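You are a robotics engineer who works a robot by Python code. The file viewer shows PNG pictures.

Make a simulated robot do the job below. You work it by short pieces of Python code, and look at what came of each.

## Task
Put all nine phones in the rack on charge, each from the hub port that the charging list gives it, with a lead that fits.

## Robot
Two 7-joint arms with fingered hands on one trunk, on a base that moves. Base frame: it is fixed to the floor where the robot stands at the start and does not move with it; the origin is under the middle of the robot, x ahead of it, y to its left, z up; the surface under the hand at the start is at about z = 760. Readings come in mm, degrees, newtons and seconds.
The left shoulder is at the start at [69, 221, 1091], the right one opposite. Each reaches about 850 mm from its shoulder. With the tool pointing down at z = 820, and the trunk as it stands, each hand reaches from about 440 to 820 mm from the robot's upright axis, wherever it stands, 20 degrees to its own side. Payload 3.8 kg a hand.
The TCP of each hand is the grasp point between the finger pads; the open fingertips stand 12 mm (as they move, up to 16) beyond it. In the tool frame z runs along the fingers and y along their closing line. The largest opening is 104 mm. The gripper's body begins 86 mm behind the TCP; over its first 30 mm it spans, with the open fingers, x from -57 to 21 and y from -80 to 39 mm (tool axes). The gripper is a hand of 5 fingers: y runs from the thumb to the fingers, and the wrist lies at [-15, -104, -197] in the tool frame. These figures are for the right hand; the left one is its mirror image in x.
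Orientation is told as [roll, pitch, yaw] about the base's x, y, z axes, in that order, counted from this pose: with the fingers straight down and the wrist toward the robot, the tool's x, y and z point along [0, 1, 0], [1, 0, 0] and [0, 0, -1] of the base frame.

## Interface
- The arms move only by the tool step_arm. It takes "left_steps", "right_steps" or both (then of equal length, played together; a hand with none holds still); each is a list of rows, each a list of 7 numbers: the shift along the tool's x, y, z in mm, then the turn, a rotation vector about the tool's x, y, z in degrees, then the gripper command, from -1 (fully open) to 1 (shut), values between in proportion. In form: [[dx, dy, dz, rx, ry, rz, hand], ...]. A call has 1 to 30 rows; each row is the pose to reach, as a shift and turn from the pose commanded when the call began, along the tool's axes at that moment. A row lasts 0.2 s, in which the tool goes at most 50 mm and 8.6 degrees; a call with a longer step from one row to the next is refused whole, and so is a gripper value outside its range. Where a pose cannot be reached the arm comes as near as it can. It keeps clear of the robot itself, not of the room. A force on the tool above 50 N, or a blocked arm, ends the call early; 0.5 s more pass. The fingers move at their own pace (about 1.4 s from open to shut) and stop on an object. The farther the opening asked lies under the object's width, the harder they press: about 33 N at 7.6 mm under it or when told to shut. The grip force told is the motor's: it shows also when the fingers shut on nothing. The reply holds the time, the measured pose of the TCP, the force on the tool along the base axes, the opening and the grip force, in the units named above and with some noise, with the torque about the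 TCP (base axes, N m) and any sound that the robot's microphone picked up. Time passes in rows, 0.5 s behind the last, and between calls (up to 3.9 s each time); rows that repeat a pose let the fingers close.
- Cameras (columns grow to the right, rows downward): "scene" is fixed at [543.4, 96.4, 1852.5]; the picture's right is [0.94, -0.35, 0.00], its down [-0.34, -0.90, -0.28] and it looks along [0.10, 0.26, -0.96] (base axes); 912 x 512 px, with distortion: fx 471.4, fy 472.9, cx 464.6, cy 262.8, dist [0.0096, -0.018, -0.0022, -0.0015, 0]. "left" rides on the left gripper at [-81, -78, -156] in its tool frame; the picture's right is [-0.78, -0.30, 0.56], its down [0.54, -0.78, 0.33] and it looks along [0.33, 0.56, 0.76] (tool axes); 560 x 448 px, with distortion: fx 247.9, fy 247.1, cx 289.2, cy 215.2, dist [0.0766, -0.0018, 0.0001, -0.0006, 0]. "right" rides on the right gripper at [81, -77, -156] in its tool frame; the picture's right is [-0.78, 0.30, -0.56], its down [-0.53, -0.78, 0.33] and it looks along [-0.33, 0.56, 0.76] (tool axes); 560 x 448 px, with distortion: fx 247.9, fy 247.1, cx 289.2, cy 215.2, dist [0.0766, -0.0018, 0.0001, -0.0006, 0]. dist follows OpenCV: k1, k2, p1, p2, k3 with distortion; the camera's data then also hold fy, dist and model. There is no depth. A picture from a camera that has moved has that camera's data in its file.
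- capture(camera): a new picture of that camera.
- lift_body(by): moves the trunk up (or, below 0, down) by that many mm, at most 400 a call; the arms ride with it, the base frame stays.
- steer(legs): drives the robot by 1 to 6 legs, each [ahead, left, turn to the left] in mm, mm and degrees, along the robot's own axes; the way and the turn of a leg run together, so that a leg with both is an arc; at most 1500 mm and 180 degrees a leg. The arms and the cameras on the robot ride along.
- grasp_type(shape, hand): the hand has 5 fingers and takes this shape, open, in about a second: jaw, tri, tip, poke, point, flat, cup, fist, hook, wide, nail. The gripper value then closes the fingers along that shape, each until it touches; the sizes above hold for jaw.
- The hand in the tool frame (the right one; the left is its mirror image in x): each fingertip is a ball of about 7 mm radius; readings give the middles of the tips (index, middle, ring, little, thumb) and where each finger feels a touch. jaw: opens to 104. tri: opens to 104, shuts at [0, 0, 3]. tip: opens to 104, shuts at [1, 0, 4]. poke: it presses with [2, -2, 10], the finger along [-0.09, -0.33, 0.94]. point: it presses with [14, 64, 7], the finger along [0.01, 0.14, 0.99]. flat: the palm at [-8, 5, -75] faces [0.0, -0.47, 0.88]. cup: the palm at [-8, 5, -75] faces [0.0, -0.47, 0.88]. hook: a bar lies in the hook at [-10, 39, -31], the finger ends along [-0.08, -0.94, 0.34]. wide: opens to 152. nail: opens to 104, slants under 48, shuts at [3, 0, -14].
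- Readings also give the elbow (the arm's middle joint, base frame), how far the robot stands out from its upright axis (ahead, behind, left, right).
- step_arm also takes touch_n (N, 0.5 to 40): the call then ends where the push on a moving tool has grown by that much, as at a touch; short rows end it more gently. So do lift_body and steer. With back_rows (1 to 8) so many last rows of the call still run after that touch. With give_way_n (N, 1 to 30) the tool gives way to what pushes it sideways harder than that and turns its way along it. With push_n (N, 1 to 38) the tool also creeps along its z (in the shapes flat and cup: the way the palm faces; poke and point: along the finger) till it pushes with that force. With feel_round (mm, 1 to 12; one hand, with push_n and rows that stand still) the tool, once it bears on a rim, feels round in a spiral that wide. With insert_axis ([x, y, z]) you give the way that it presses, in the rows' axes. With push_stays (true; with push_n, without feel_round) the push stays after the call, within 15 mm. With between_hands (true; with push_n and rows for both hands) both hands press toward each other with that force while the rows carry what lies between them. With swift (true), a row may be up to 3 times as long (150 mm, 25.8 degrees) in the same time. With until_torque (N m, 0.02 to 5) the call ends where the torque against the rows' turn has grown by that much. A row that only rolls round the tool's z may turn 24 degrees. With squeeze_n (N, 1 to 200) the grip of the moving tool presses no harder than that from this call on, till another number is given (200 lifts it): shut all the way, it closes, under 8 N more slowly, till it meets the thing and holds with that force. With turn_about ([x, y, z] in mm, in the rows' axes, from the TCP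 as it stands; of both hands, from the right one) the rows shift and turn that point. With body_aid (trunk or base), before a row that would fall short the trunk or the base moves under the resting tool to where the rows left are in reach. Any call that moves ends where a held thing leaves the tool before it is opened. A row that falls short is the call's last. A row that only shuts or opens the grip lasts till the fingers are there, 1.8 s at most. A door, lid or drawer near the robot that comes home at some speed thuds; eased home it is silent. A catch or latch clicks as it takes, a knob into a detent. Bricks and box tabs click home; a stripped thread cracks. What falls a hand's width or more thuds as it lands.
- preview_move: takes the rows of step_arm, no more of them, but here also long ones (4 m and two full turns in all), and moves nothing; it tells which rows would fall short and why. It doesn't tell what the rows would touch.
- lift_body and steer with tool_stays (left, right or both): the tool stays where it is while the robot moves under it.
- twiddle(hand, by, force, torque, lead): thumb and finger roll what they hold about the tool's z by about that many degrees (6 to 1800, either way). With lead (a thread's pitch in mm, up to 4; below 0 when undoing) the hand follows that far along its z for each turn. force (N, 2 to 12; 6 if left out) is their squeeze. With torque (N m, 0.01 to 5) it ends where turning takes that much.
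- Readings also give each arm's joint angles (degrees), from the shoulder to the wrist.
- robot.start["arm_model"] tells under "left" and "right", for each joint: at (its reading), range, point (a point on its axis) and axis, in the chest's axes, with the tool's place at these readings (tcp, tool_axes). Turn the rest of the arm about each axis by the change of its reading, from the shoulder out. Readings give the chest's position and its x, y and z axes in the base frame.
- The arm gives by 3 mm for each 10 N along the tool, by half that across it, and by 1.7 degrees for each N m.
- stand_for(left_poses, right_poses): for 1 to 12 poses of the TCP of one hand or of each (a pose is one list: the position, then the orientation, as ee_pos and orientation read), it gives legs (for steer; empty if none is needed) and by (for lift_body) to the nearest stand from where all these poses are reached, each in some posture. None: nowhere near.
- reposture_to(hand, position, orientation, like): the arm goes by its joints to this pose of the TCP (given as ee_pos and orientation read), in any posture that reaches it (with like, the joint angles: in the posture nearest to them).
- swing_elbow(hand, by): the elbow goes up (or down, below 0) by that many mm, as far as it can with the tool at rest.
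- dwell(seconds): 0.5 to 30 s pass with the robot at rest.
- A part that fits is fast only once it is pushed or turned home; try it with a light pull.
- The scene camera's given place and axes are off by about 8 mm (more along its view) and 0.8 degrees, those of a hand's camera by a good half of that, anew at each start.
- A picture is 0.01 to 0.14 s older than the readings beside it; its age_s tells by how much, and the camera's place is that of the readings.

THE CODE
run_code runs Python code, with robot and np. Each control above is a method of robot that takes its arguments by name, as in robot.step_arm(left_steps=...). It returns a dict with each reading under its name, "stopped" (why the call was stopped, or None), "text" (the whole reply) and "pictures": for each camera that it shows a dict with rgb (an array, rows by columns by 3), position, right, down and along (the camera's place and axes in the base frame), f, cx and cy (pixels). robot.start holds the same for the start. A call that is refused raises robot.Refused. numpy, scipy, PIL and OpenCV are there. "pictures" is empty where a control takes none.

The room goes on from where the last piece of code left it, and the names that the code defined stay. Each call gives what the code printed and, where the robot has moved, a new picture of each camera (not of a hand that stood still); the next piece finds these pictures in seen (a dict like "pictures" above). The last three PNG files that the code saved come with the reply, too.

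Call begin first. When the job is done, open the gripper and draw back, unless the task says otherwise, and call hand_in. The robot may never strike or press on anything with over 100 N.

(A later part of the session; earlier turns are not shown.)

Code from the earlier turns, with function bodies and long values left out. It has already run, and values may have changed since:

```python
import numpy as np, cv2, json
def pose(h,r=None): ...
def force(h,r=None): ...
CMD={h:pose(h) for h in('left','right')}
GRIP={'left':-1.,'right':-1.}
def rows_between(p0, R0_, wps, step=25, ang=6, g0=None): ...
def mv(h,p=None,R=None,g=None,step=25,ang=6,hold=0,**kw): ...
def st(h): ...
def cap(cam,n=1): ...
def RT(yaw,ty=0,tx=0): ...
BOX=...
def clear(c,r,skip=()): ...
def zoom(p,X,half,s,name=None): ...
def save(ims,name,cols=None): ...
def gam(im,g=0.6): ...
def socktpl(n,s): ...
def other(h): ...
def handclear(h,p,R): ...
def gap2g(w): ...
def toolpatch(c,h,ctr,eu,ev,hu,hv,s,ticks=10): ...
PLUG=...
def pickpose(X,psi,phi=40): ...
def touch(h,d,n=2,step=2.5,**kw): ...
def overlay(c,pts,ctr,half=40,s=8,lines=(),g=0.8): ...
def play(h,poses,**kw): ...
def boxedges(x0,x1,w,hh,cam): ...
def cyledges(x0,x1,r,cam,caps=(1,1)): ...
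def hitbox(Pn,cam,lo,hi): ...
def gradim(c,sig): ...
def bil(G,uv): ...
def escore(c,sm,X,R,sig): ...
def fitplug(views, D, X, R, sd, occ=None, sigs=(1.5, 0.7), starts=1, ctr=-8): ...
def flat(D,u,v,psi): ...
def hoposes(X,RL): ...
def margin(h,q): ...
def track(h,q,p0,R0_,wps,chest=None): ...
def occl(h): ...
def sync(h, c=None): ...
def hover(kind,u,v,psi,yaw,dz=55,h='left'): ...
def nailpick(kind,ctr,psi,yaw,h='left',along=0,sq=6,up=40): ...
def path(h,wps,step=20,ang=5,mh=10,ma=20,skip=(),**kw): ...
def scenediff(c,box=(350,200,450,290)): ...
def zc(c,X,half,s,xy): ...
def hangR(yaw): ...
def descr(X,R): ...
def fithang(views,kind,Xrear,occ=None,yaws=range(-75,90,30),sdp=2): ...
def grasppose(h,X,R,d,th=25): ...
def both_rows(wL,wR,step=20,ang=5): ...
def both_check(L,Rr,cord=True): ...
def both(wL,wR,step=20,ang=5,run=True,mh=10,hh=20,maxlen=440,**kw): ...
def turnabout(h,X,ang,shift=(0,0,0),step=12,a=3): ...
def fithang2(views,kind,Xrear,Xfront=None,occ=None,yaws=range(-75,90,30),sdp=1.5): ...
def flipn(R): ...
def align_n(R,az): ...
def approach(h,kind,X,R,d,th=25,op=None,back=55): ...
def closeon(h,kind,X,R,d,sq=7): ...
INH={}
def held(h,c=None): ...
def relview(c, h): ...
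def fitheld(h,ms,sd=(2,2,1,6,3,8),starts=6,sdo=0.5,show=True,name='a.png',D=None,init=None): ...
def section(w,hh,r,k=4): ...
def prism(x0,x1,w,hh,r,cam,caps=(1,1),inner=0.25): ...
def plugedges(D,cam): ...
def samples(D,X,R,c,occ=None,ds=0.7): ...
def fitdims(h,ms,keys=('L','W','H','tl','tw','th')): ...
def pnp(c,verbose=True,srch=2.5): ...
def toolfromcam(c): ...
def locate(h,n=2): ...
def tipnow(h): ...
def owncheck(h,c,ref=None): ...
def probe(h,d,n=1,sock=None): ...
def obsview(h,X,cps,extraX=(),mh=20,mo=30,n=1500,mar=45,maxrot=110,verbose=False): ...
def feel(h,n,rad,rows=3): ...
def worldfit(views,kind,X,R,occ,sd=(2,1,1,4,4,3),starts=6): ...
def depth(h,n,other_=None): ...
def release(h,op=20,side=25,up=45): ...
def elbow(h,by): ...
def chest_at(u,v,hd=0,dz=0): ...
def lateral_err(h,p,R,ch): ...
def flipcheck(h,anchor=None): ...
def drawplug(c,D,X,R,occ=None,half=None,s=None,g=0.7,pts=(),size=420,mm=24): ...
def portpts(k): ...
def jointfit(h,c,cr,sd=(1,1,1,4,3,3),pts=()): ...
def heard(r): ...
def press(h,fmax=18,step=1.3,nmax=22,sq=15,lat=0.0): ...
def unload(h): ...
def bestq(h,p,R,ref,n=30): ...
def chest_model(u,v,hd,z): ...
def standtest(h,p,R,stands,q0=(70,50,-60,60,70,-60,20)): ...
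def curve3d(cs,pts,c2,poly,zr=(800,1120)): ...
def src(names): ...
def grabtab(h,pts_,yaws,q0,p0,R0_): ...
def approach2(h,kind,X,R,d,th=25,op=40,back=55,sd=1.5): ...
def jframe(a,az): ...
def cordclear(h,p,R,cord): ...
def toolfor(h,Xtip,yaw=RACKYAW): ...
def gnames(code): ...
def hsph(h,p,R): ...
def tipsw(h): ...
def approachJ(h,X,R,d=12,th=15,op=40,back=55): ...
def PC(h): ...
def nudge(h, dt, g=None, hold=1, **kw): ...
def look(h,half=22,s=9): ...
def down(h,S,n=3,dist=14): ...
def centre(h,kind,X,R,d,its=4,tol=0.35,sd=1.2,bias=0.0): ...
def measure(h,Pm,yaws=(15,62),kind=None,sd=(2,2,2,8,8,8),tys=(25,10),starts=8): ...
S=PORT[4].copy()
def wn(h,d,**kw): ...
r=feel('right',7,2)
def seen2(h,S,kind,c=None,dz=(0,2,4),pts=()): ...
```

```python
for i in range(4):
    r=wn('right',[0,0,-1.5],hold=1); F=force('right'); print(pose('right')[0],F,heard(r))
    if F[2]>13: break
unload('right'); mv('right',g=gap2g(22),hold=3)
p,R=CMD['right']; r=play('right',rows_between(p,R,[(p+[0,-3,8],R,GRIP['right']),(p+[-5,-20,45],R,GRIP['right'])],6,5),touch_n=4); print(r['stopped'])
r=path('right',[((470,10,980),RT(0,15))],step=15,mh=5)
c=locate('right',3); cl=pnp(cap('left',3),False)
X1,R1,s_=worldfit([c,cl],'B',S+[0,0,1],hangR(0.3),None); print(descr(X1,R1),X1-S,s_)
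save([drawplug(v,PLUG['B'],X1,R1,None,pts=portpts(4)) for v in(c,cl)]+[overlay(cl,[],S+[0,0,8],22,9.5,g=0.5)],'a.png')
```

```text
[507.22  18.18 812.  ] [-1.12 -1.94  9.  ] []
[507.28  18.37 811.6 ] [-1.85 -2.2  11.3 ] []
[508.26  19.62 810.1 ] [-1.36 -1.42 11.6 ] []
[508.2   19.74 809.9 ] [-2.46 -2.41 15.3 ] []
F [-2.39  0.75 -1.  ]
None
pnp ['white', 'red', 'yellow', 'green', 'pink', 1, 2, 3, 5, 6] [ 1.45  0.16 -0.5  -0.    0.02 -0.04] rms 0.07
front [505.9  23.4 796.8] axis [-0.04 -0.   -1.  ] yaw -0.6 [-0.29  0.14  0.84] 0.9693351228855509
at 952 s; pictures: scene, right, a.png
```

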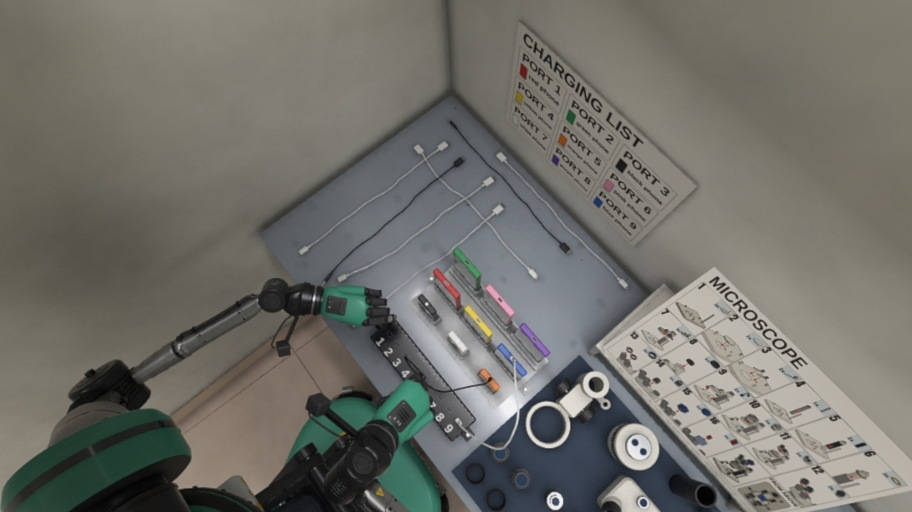

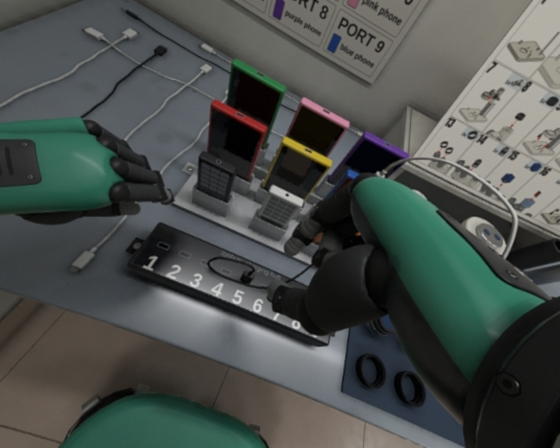

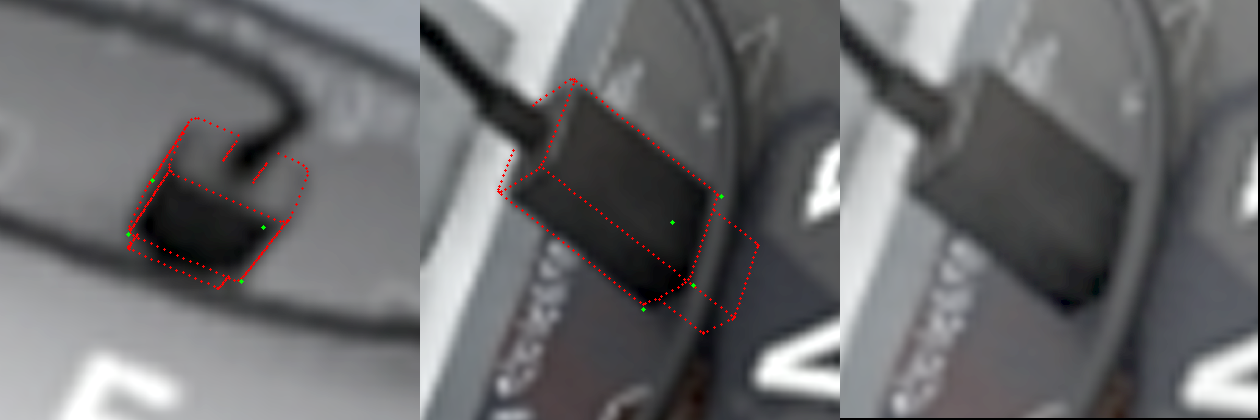

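```python
r=both([((520,200,900),RT(-50,10,-25))],[((480,-170,1090),RT(10,25))],step=20,maxlen=900)
cs=cap('scene',3); cl=pnp(cap('left',3),False); cr=pnp(cap('right',3),False)
ctrD=np.array([550,-10,850.])
save([gam(zoom(cs,ctrD,70,6),0.7),gam(zoom(cl,ctrD,105,4),0.7)],'a.png'); save([gam(zoom(cr,ctrD,105,4),0.7)],'b.png')
```

```text
at 955 s; pictures: scene, right, left, a.png, b.png
```

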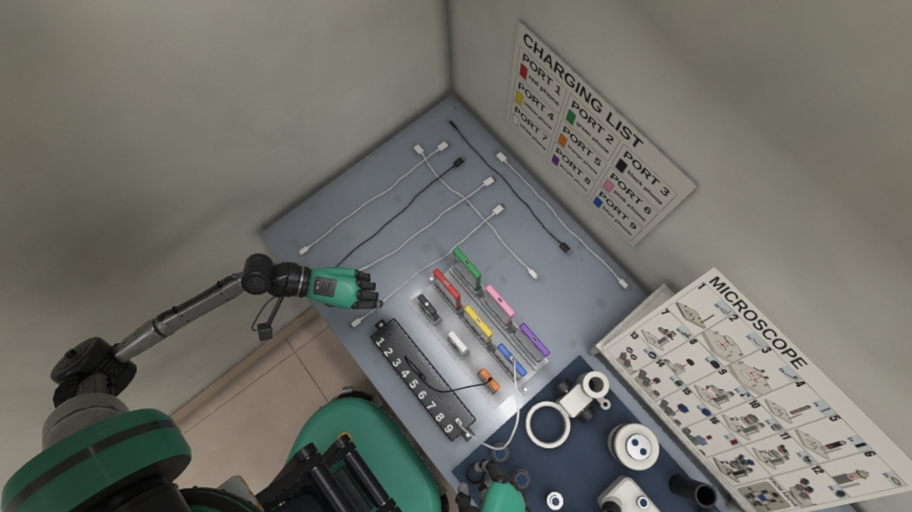

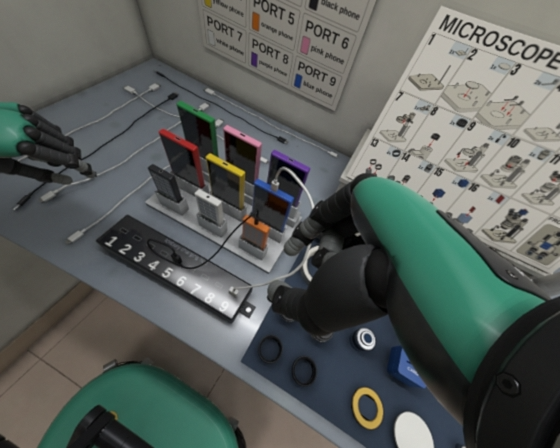

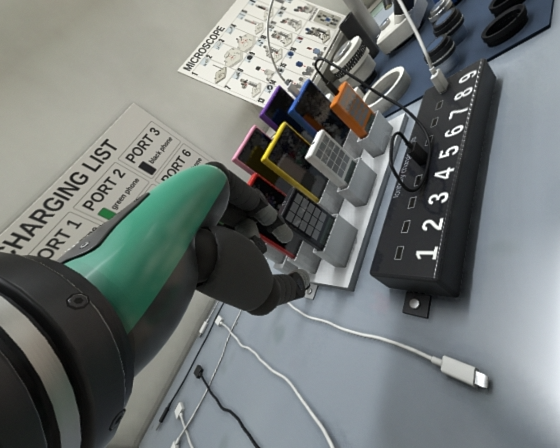

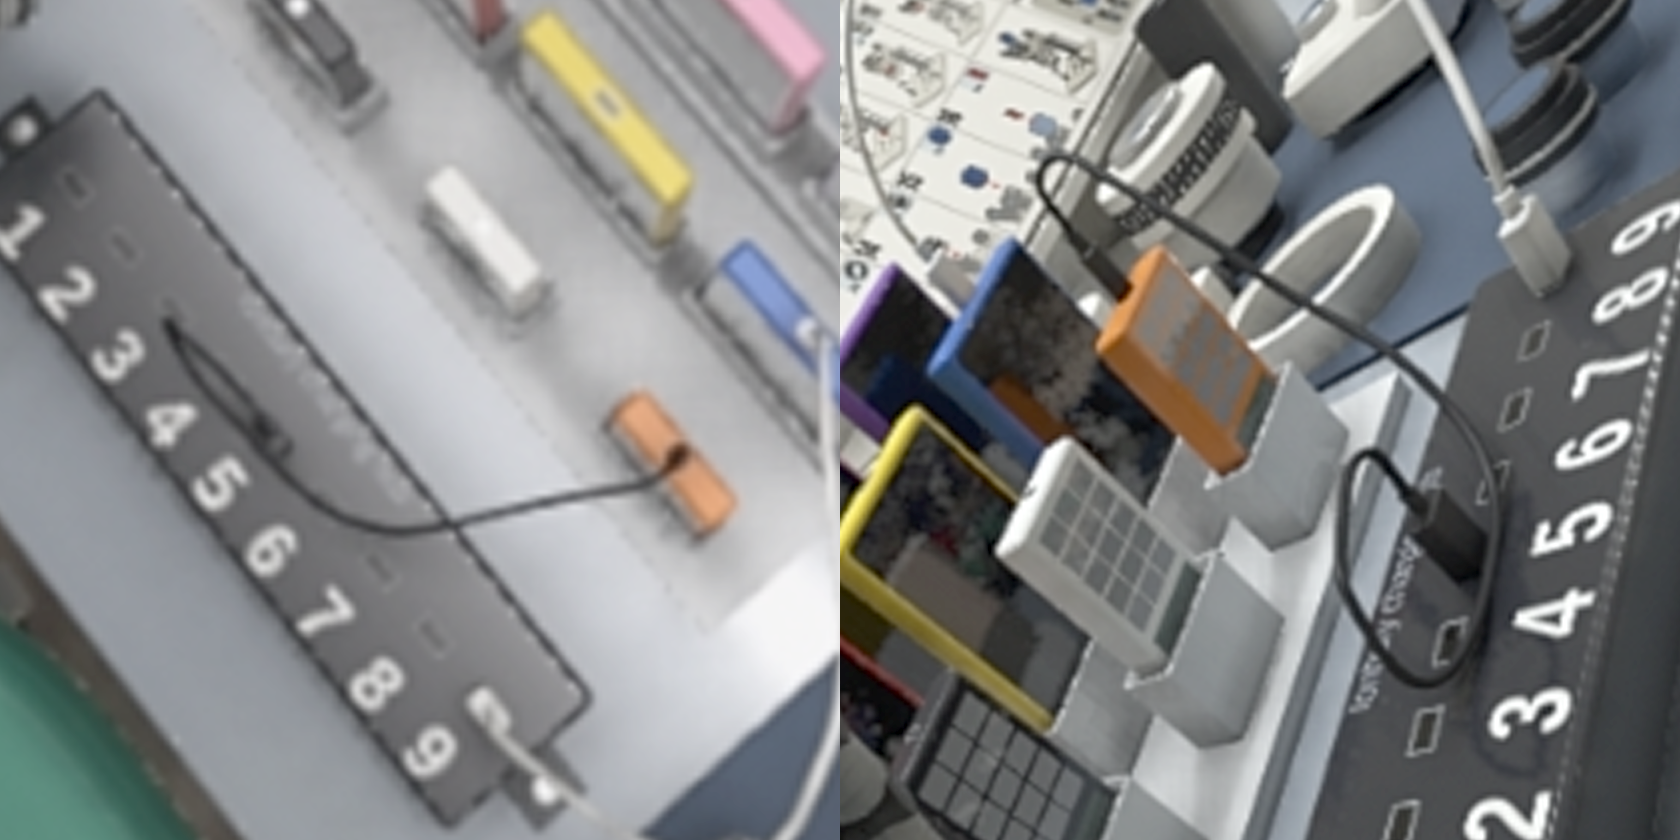

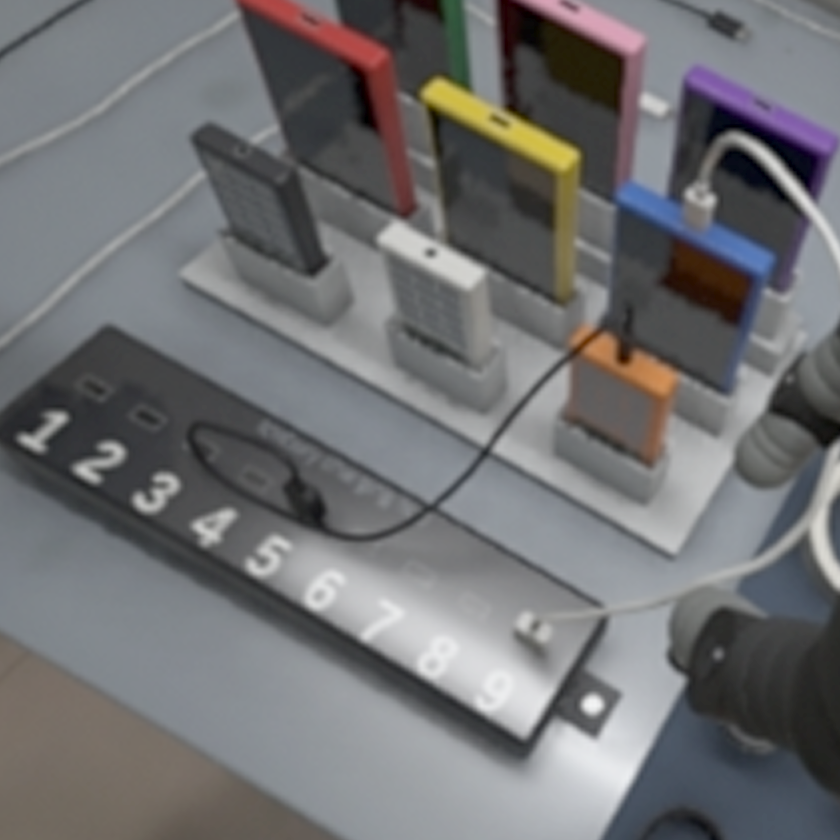

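```python
pts=[zc(cs,ctrD,70,6,xy) for xy in[(300,495),(340,520),(385,531),(420,530),(455,523),(500,512),(550,502),(600,492),(650,480)]]
poly=[zc(cl,ctrD,105,4,(x-840,y)) for x,y in[(1490,600),(1498,530),(1490,470),(1460,415),(1400,360),(1330,315),(1250,268),(1190,225),(1130,185),(1085,162),(1055,155)]]
print(curve3d(cs,pts,cl,poly,zr=(790,960)).round(1))
```

```text
[[502.5  -3.  850.    0.3]
 [506.6 -16.1 816.    0.3]
 [516.  -28.1 794.    0.1]
 [526.6 -38.1 842.    0.4]
 [537.5 -44.8 860.    0.2]
 [551.3 -52.5 882.    0.1]
 [565.4 -61.3 908.    0.3]
 [579.1 -69.6 928.    0.2]
 [593.1 -77.  938.    0.5]]
at 955 s; pictures: none, as the robot has not moved
```

```python
BOX['p5']=([501,14,760],[511,32,830])
r=both([((530,150,980),RT(-10,-10,-10))],[((500,-320,1130),RT(10,15))],step=25,maxlen=900)
mv('left',g=gap2g(30)); R=RT(40,-18); pg=np.array([529,-39,826.])
r=path('left',[(pg+[-15,20,90],R),(pg+[-5,6,35],R)],step=20,ma=15)
c=cap('left'); save([overlay(c,[[527,-38,842],[537,-45,860],[516,-28,825],pg],pg,60,5)],'a.png')
r=path('left',[(pg,R)],step=8,ma=15,mh=5); st('left')
mv('left',g=gap2g(1.0),hold=5,squeeze_n=4); st('left'); c=cap('left',2); save([overlay(c,[],pg,60,6,g=0.6)],'b.png')
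```

```text
NOT MOVED (0.8, 'arch', 25) (84.4, 'arch', 11) 0.0 every row is in reach
left fingertips at the last pose, as now bent (base frame): [[516.0, 164.0, 857.0], [482.0, 153.0, 903.0], [465.0, 160.0, 907.0], [453.0, 166.0, 909.0], [493.0, 125.0, 858.0]]
NOT MOVED (-16.5, 'arch', 25) (72.9, 'arch', 11) 0.0 every row is in reach
left fingertips at the last pose, as now bent (base frame): [[522.0, 159.0, 822.0], [489.0, 149.0, 868.0], [471.0, 156.0, 872.0], [459.0, 162.0, 874.0], [499.0, 121.0, 823.0]]
left p [530.56 150.14 980.4 ] F [-0.36  0.77 -0.4 ] gap 27.7 gf 0.0 tips [-0.1, 21.8, 3.9] [-0.5, -23.5, 3.2] q [5, 44, 1, 137, 42, -76, 28] elb [158. 366. 992.]
left p [530.56 150.14 980.3 ] F [ 0.55  0.34 -0.2 ] gap 0.1 gf 4.1 tips [-1.8, 4.7, 4.4] [-0.2, -7.2, 3.6] q [5, 44, 1, 137, 42, -76, 28] elb [158. 366. 992.]
at 961 s; pictures: scene, right, left, a.png, b.png
```

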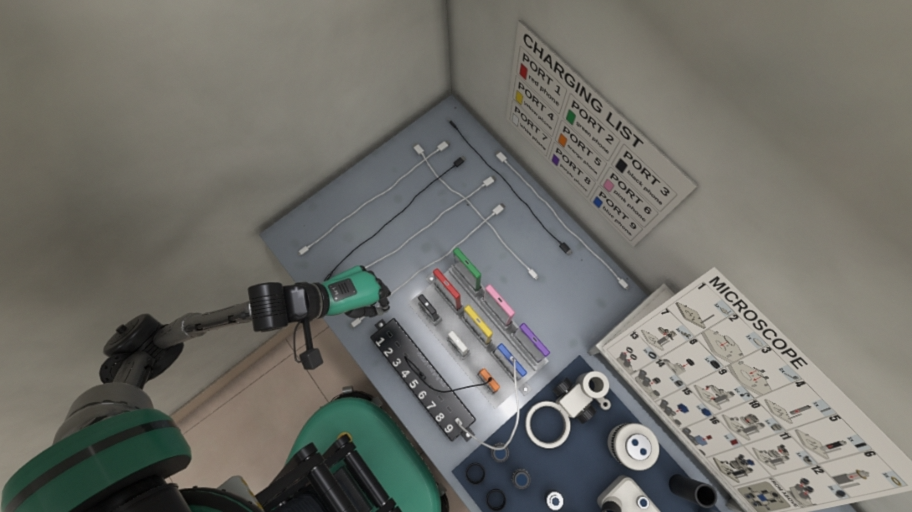

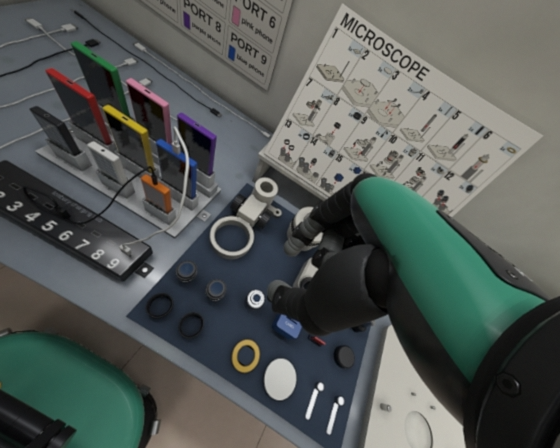

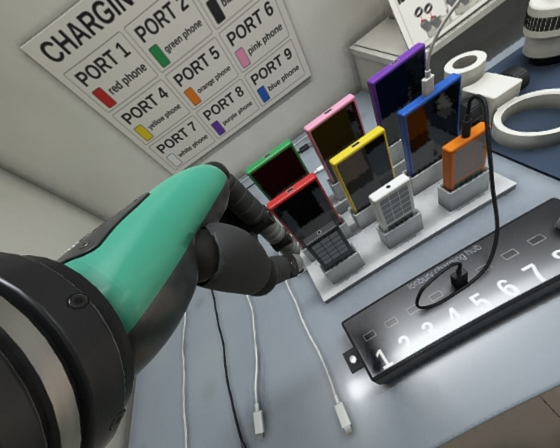

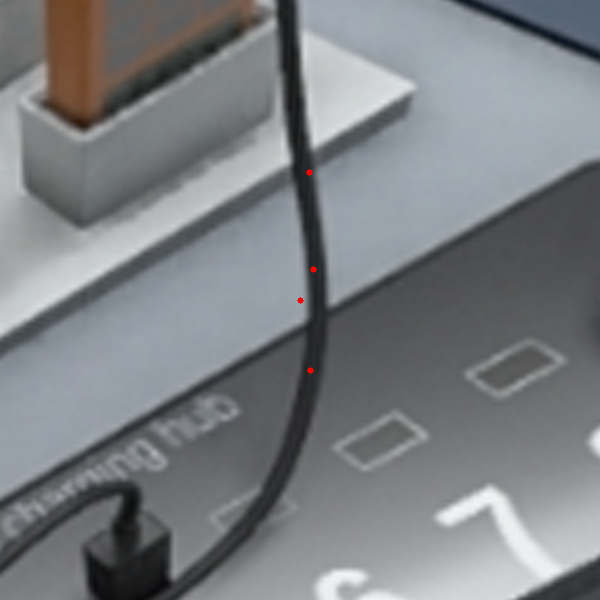

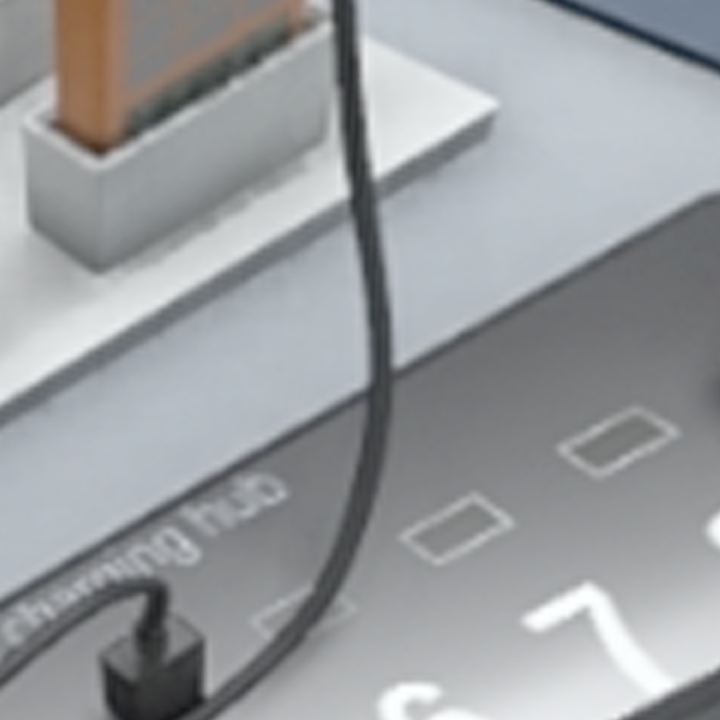

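```python
class Halt(Exception): pass
def ok(r):
    if r is None or (isinstance(r,dict) and r.get('stopped')): raise Halt(None if r is None else r['stopped'])
    return r
BOX['arch']=([520,-215,760],[670,-135,1012])
mv('left',g=gap2g(30),hold=2,squeeze_n=7)
ok(path('left',[(pg+[-15,20,90],R),(pg+[-5,6,35],R)],step=20,ma=15))
ok(path('left',[(pg,R)],step=8,ma=15,mh=5,skip=('arch',))); st('left'); c=cap('left',2); i0=overlay(c,[],pg,60,5,g=0.6)
mv('left',g=gap2g(2.0),hold=5); st('left'); c=cap('left',2); save([i0,overlay(c,[],pg,60,5,g=0.6)],'b.png')
```

```text
left p [528.9  -39.61 825.7 ] F [-0.86 -0.33  0.9 ] gap 30.4 gf 0.0 tips [-0.3, 22.6, 3.9] [0.5, -22.8, 3.4] q [14, 9, -45, 112, -23, -93, 88] elb [192. 188. 914.]
left p [528.88 -39.39 825.7 ] F [-0.23 -0.34  0.6 ] gap 0.0 gf 6.6 tips [-1.8, 3.8, 4.3] [0.0, -7.1, 3.6] q [14, 9, -45, 112, -23, -93, 88] elb [192. 188. 914.]
at 969 s; pictures: scene, left, b.png
```

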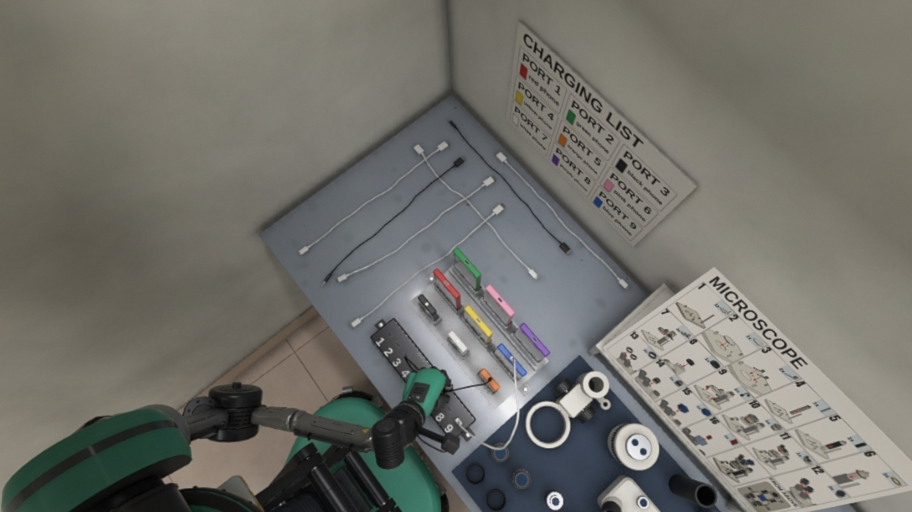

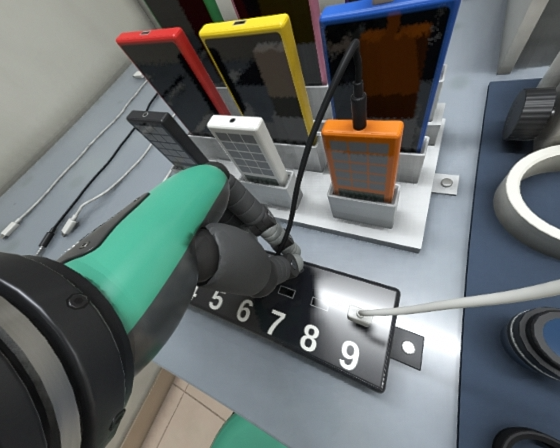

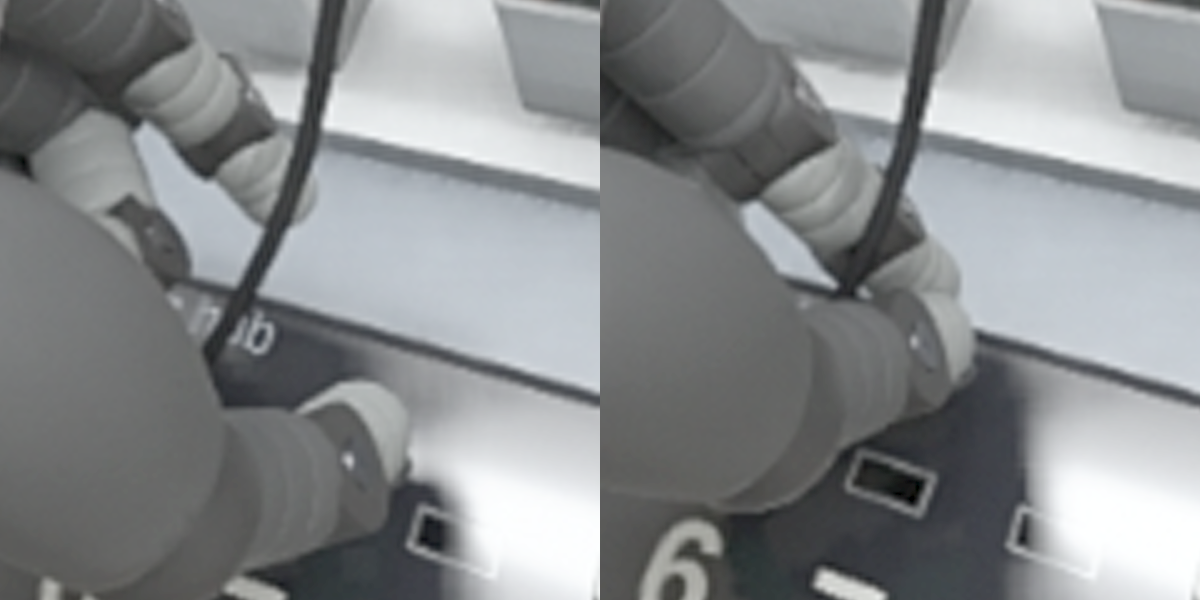

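```python
R=RT(30,-18)
r=path('left',[((515,-20,880),RT(38,-18)),((520,0,950),R),((535,0,1005),R)],step=8,touch_n=2); print(r['stopped']); st('left')
cr=cap('right',2); save([gam(zoom(cr,ctrD+[0,0,50],105,4),0.7)],'b.png')
```

```text
None
left p [ 536.15   -0.67 1004.3 ] F [ 0.05 -0.44 -0.6 ] gap 0.0 gf 6.9 tips [-2.8, 2.1, 4.4] [0.0, -7.1, 3.6] q [32, 11, -35, 129, -4, -115, 69] elb [278. 205. 953.]
at 978 s; pictures: scene, left, b.png
```

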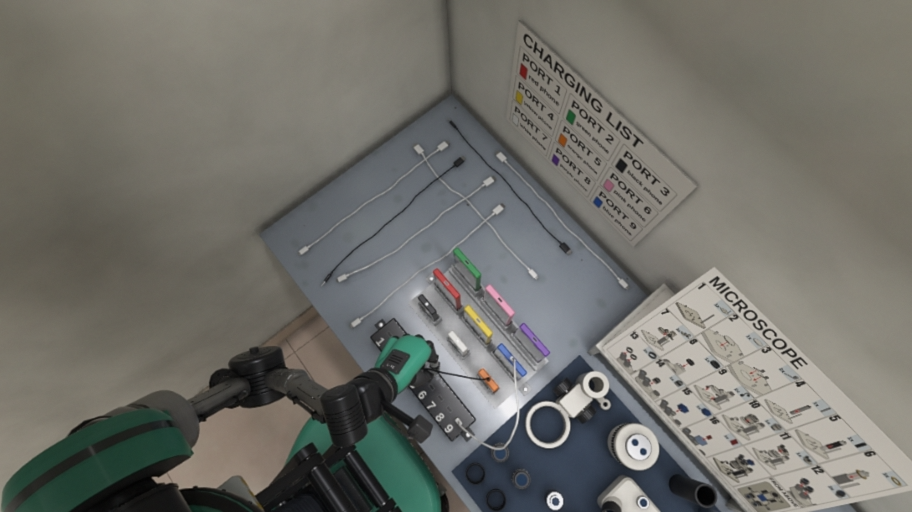

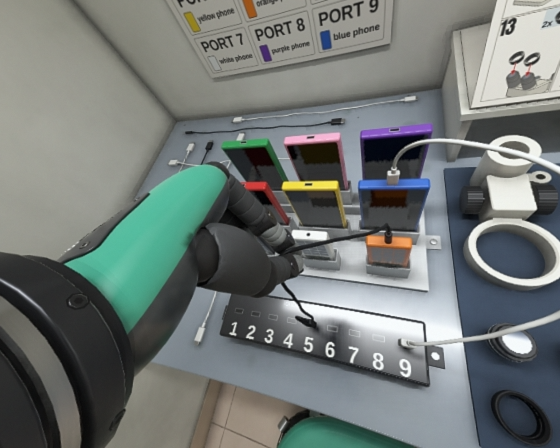

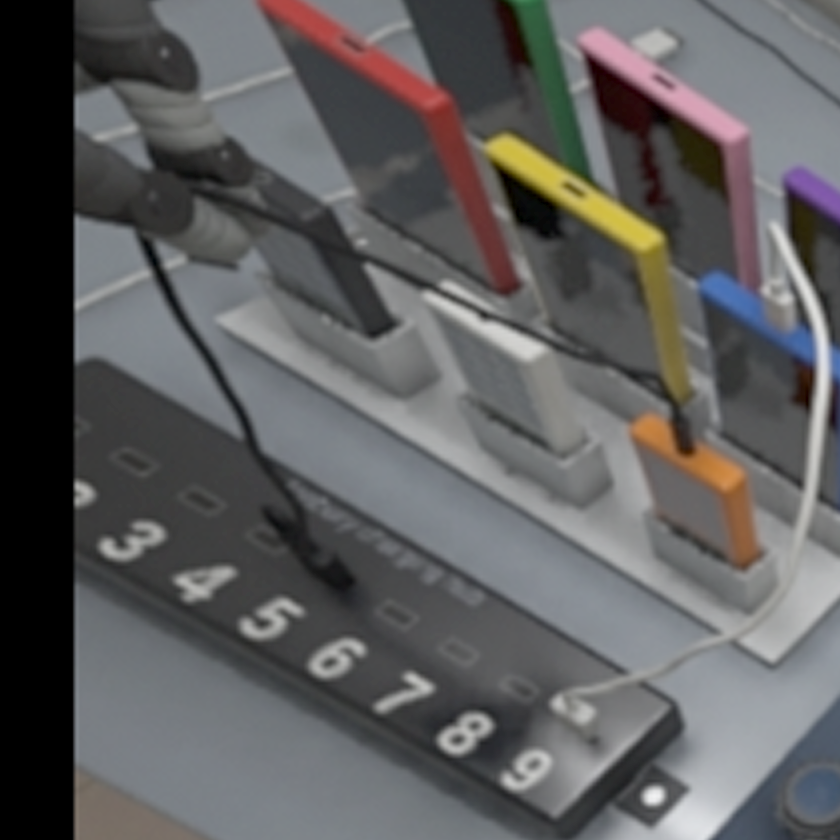

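```python
R=RT(10,-12,-15); pe=np.array([560,-35,792.])
print(clear(*hsph('left',pe,R)),clear(*hsph('left',pe,R),('hub',)))
r=path('left',[((560,-35,960),RT(20,-15,-8)),((560,-35,880),R),(pe,R)],step=10,touch_n=3,mh=4,skip=('arch',)); print(r and r['stopped']); st('left')
cr=cap('right',2); save([gam(zoom(cr,ctrD+[0,0,0],105,4),0.7)],'b.png')
```

```text
(-7.6, 'hub', 6) (1.1, 'rackbase', 0)
NOT MOVED (-7.6, 'hub', 6) (101.9, 'p9', 11) 0.0 every row is in reach
left fingertips at the last pose, as now bent (base frame): [[544.0, 154.0, 791.0], [515.0, 164.0, 847.0], [503.0, 178.0, 848.0], [494.0, 187.0, 850.0], [535.0, 152.0, 789.0]]
None
left p [ 536.15   -0.67 1004.3 ] F [ 0.05 -0.44 -0.6 ] gap 0.0 gf 6.9 tips [-2.8, 2.1, 4.4] [0.0, -7.1, 3.6] q [32, 11, -35, 129, -4, -115, 69] elb [278. 205. 953.]
at 978 s; pictures: scene, b.png
```

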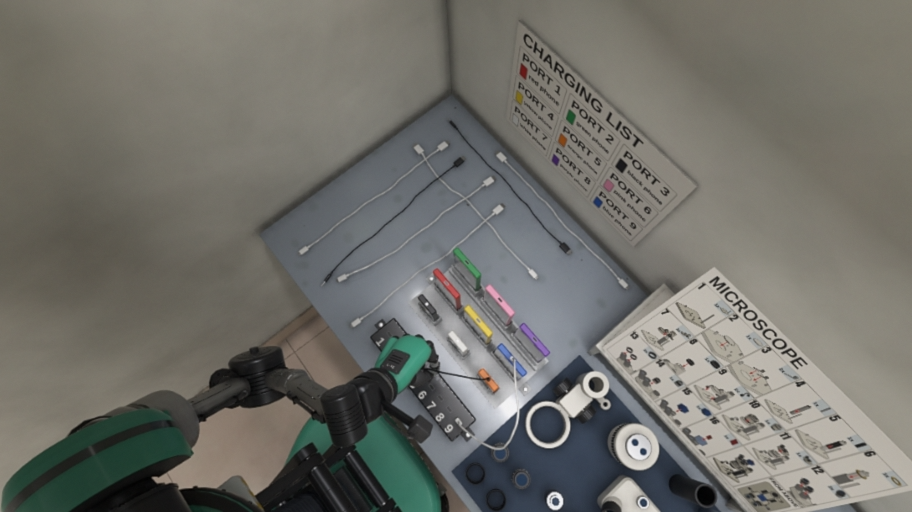

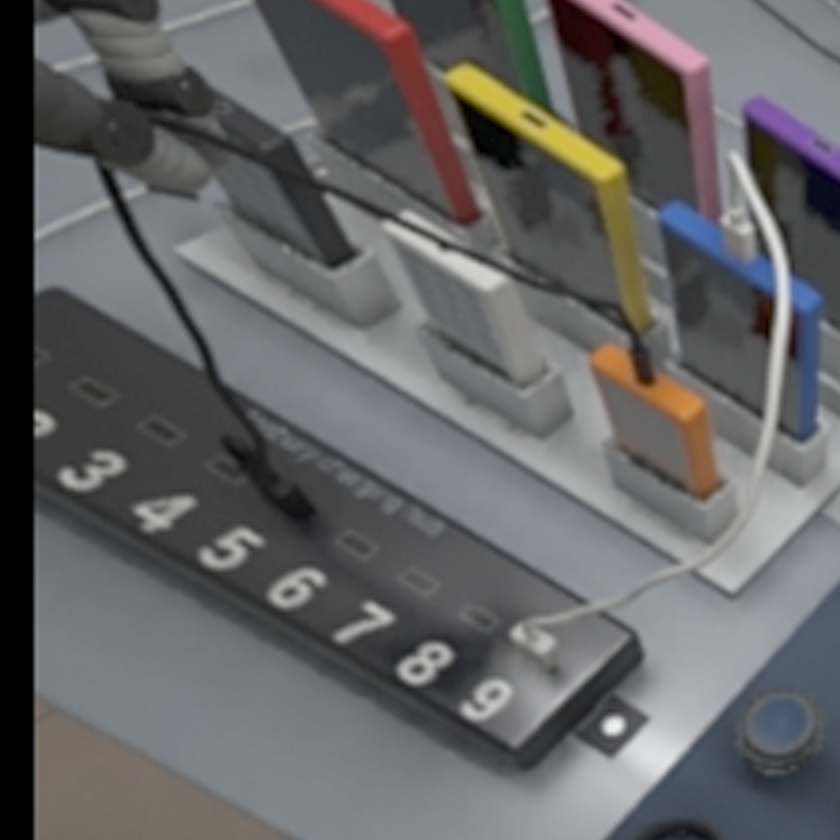

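```python
R=RT(10,-12,-12); pe=np.array([562,-45,815.])
print(clear(*hsph('left',pe,R)))
r=path('left',[((565,-45,960),RT(20,-15,-8)),((562,-45,880),R),(pe,R)],step=10,touch_n=3,mh=4,skip=('arch',)); print(r and r['stopped']); st('left')
cr=cap('right',2); save([gam(zoom(cr,ctrD+[0,0,0],105,4),0.7)],'b.png')
```

```text
(3.7, 'row1', 2)
NOT MOVED (3.7, 'row1', 2) (111.2, 'p9', 11) 0.0 every row is in reach
left fingertips at the last pose, as now bent (base frame): [[549.0, 145.0, 814.0], [522.0, 157.0, 871.0], [511.0, 171.0, 873.0], [502.0, 181.0, 874.0], [540.0, 143.0, 812.0]]
None
left p [ 536.15   -0.67 1004.3 ] F [ 0.05 -0.44 -0.6 ] gap 0.0 gf 6.9 tips [-2.8, 2.1, 4.4] [0.0, -7.1, 3.6] q [32, 11, -35, 129, -4, -115, 69] elb [278. 205. 953.]
at 978 s; pictures: scene, b.png
```

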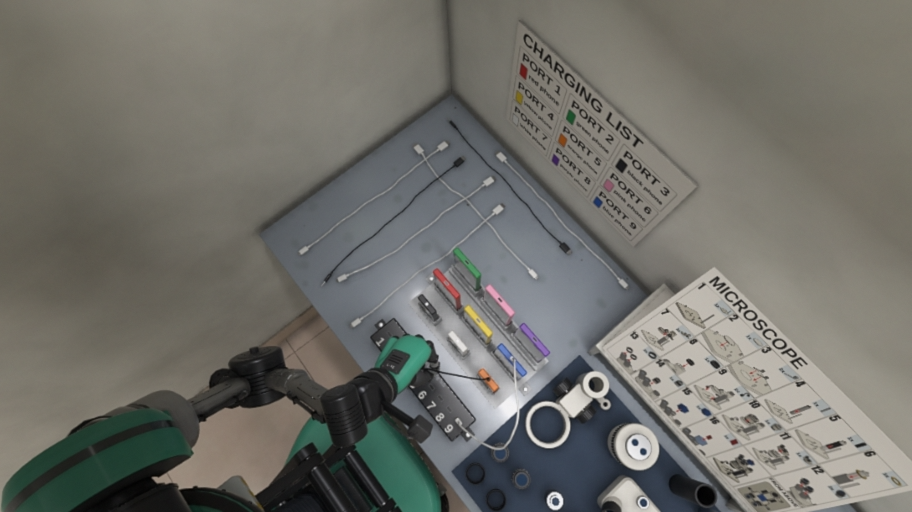

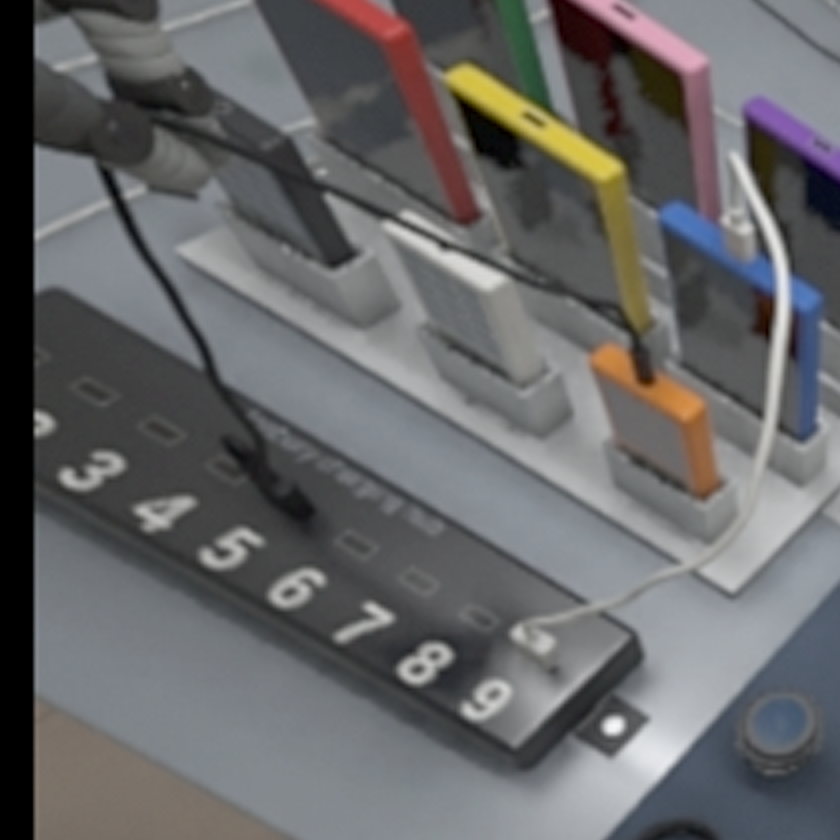

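```python
pe=np.array([555,-42,818.])
r=path('left',[((560,-42,960),RT(20,-15,-8)),((555,-42,880),R),(pe,R)],step=10,touch_n=3,mh=4,skip=('arch',)); print(r and r['stopped']); st('left')
cr=cap('right',2); save([gam(zoom(cr,ctrD+[0,0,0],105,4),0.7)],'b.png')
```

```text
None
left p [555.27 -40.44 818.5 ] F [ 0.53 -0.3   0.6 ] gap 0.0 gf 6.8 tips [-2.8, 2.1, 4.4] [0.0, -7.1, 3.6] q [22, 23, -54, 112, -14, -75, 76] elb [223. 255. 939.]
at 986 s; pictures: scene, left, b.png
```

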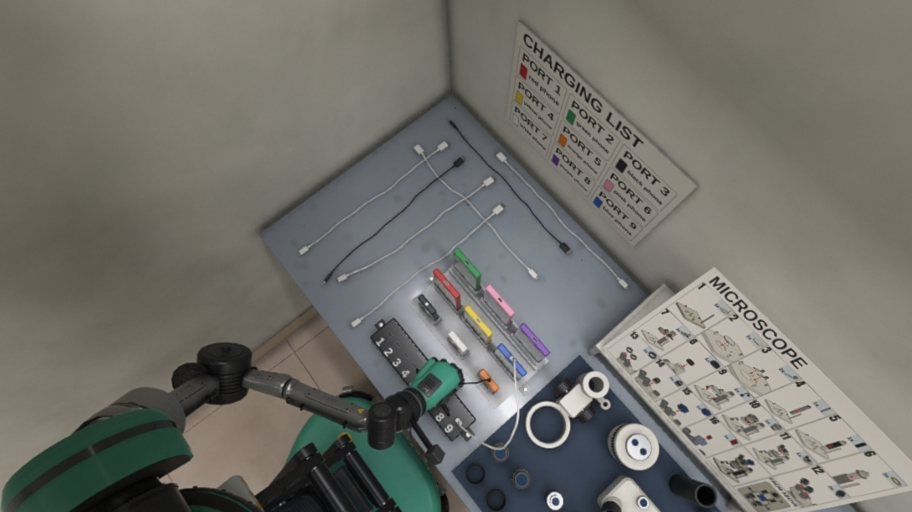

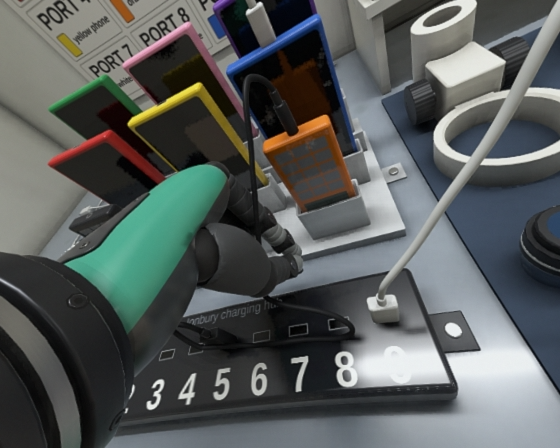

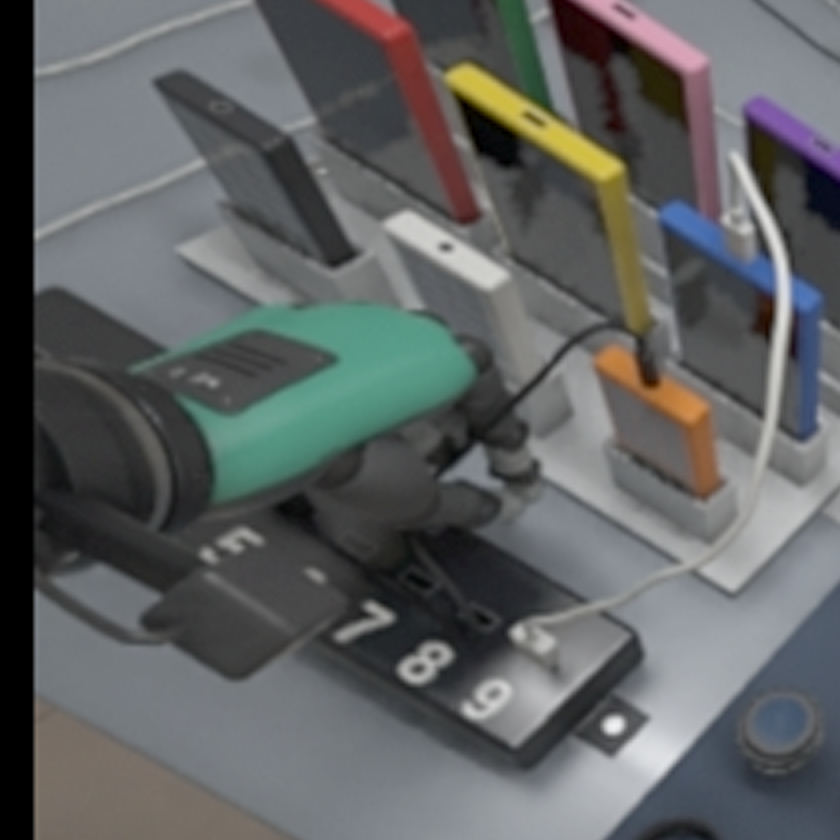

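```python
R2=RT(0,-10,-8)
r=path('left',[((556,30,824),R2),((557,115,822),R2)],step=8,touch_n=2,mh=2,skip=('arch','p5')); print(r and r['stopped']); st('left')
cr=cap('right',2); save([gam(zoom(cr,ctrD+[0,0,0],105,4),0.7)],'b.png')
```

```text
stopped in row 10 (left hand): the force on the tool changed by as much as was asked; the commanded pose now lies on the row's line, as far along as the tool got
left p [554.83  27.16 824.3 ] F [ 1.24 -0.98 -0.7 ] gap 0.0 gf 7.1 tips [-2.8, 2.1, 4.4] [0.0, -7.1, 3.6] q [23, 39, -48, 118, 5, -66, 64] elb [223. 327. 974.]
at 992 s; pictures: scene, left, b.png
```

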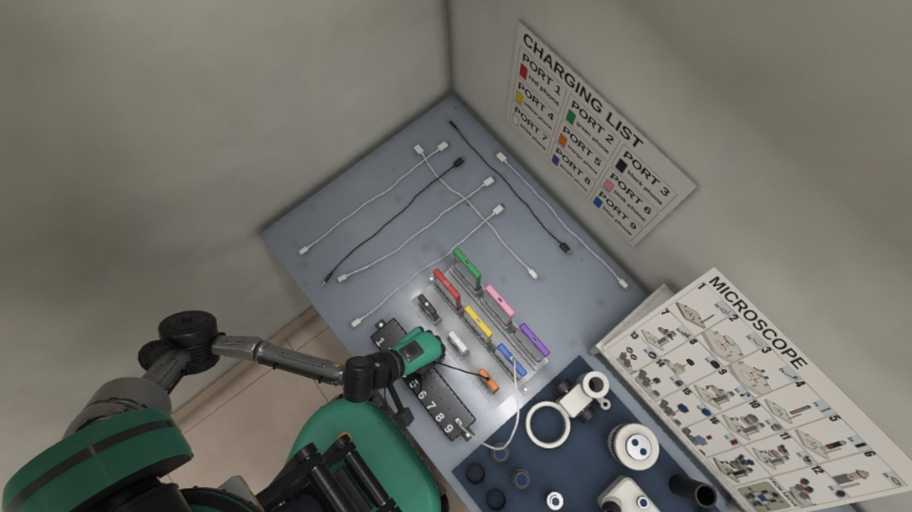

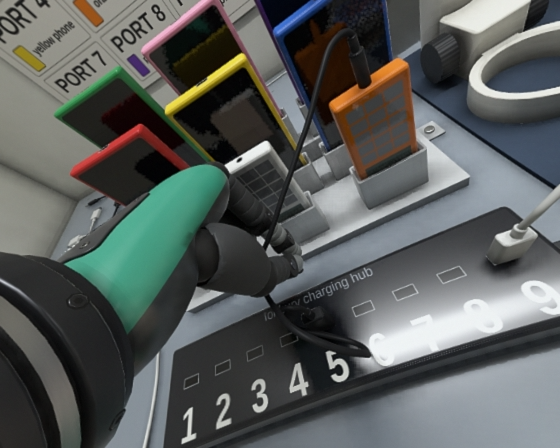

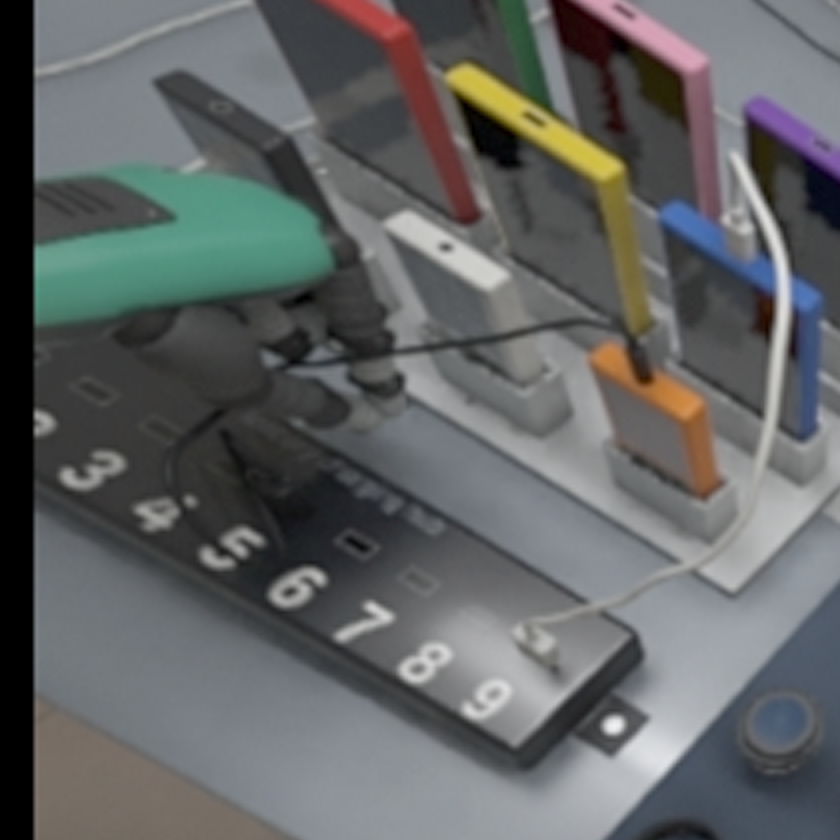

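```python
r=path('left',[((557,120,824),R2)],step=8,touch_n=3,mh=2,skip=('arch','p5')); print(r and r['stopped']); st('left')
cr=cap('right',2); save([gam(zoom(cr,ctrD+[0,40,0],105,4),0.7)],'b.png')
```

```text
stopped in row 12 (left hand): the force on the tool changed by as much as was asked; the commanded pose now lies on the row's line, as far along as the tool got
left p [557.52 105.86 822.8 ] F [ 1.16 -0.63  1.  ] gap 0.0 gf 7.4 tips [-2.8, 2.1, 4.4] [0.0, -7.1, 3.6] q [18, 52, -40, 120, 14, -57, 62] elb [ 195.  382. 1015.]
at 999 s; pictures: scene, left, b.png
```

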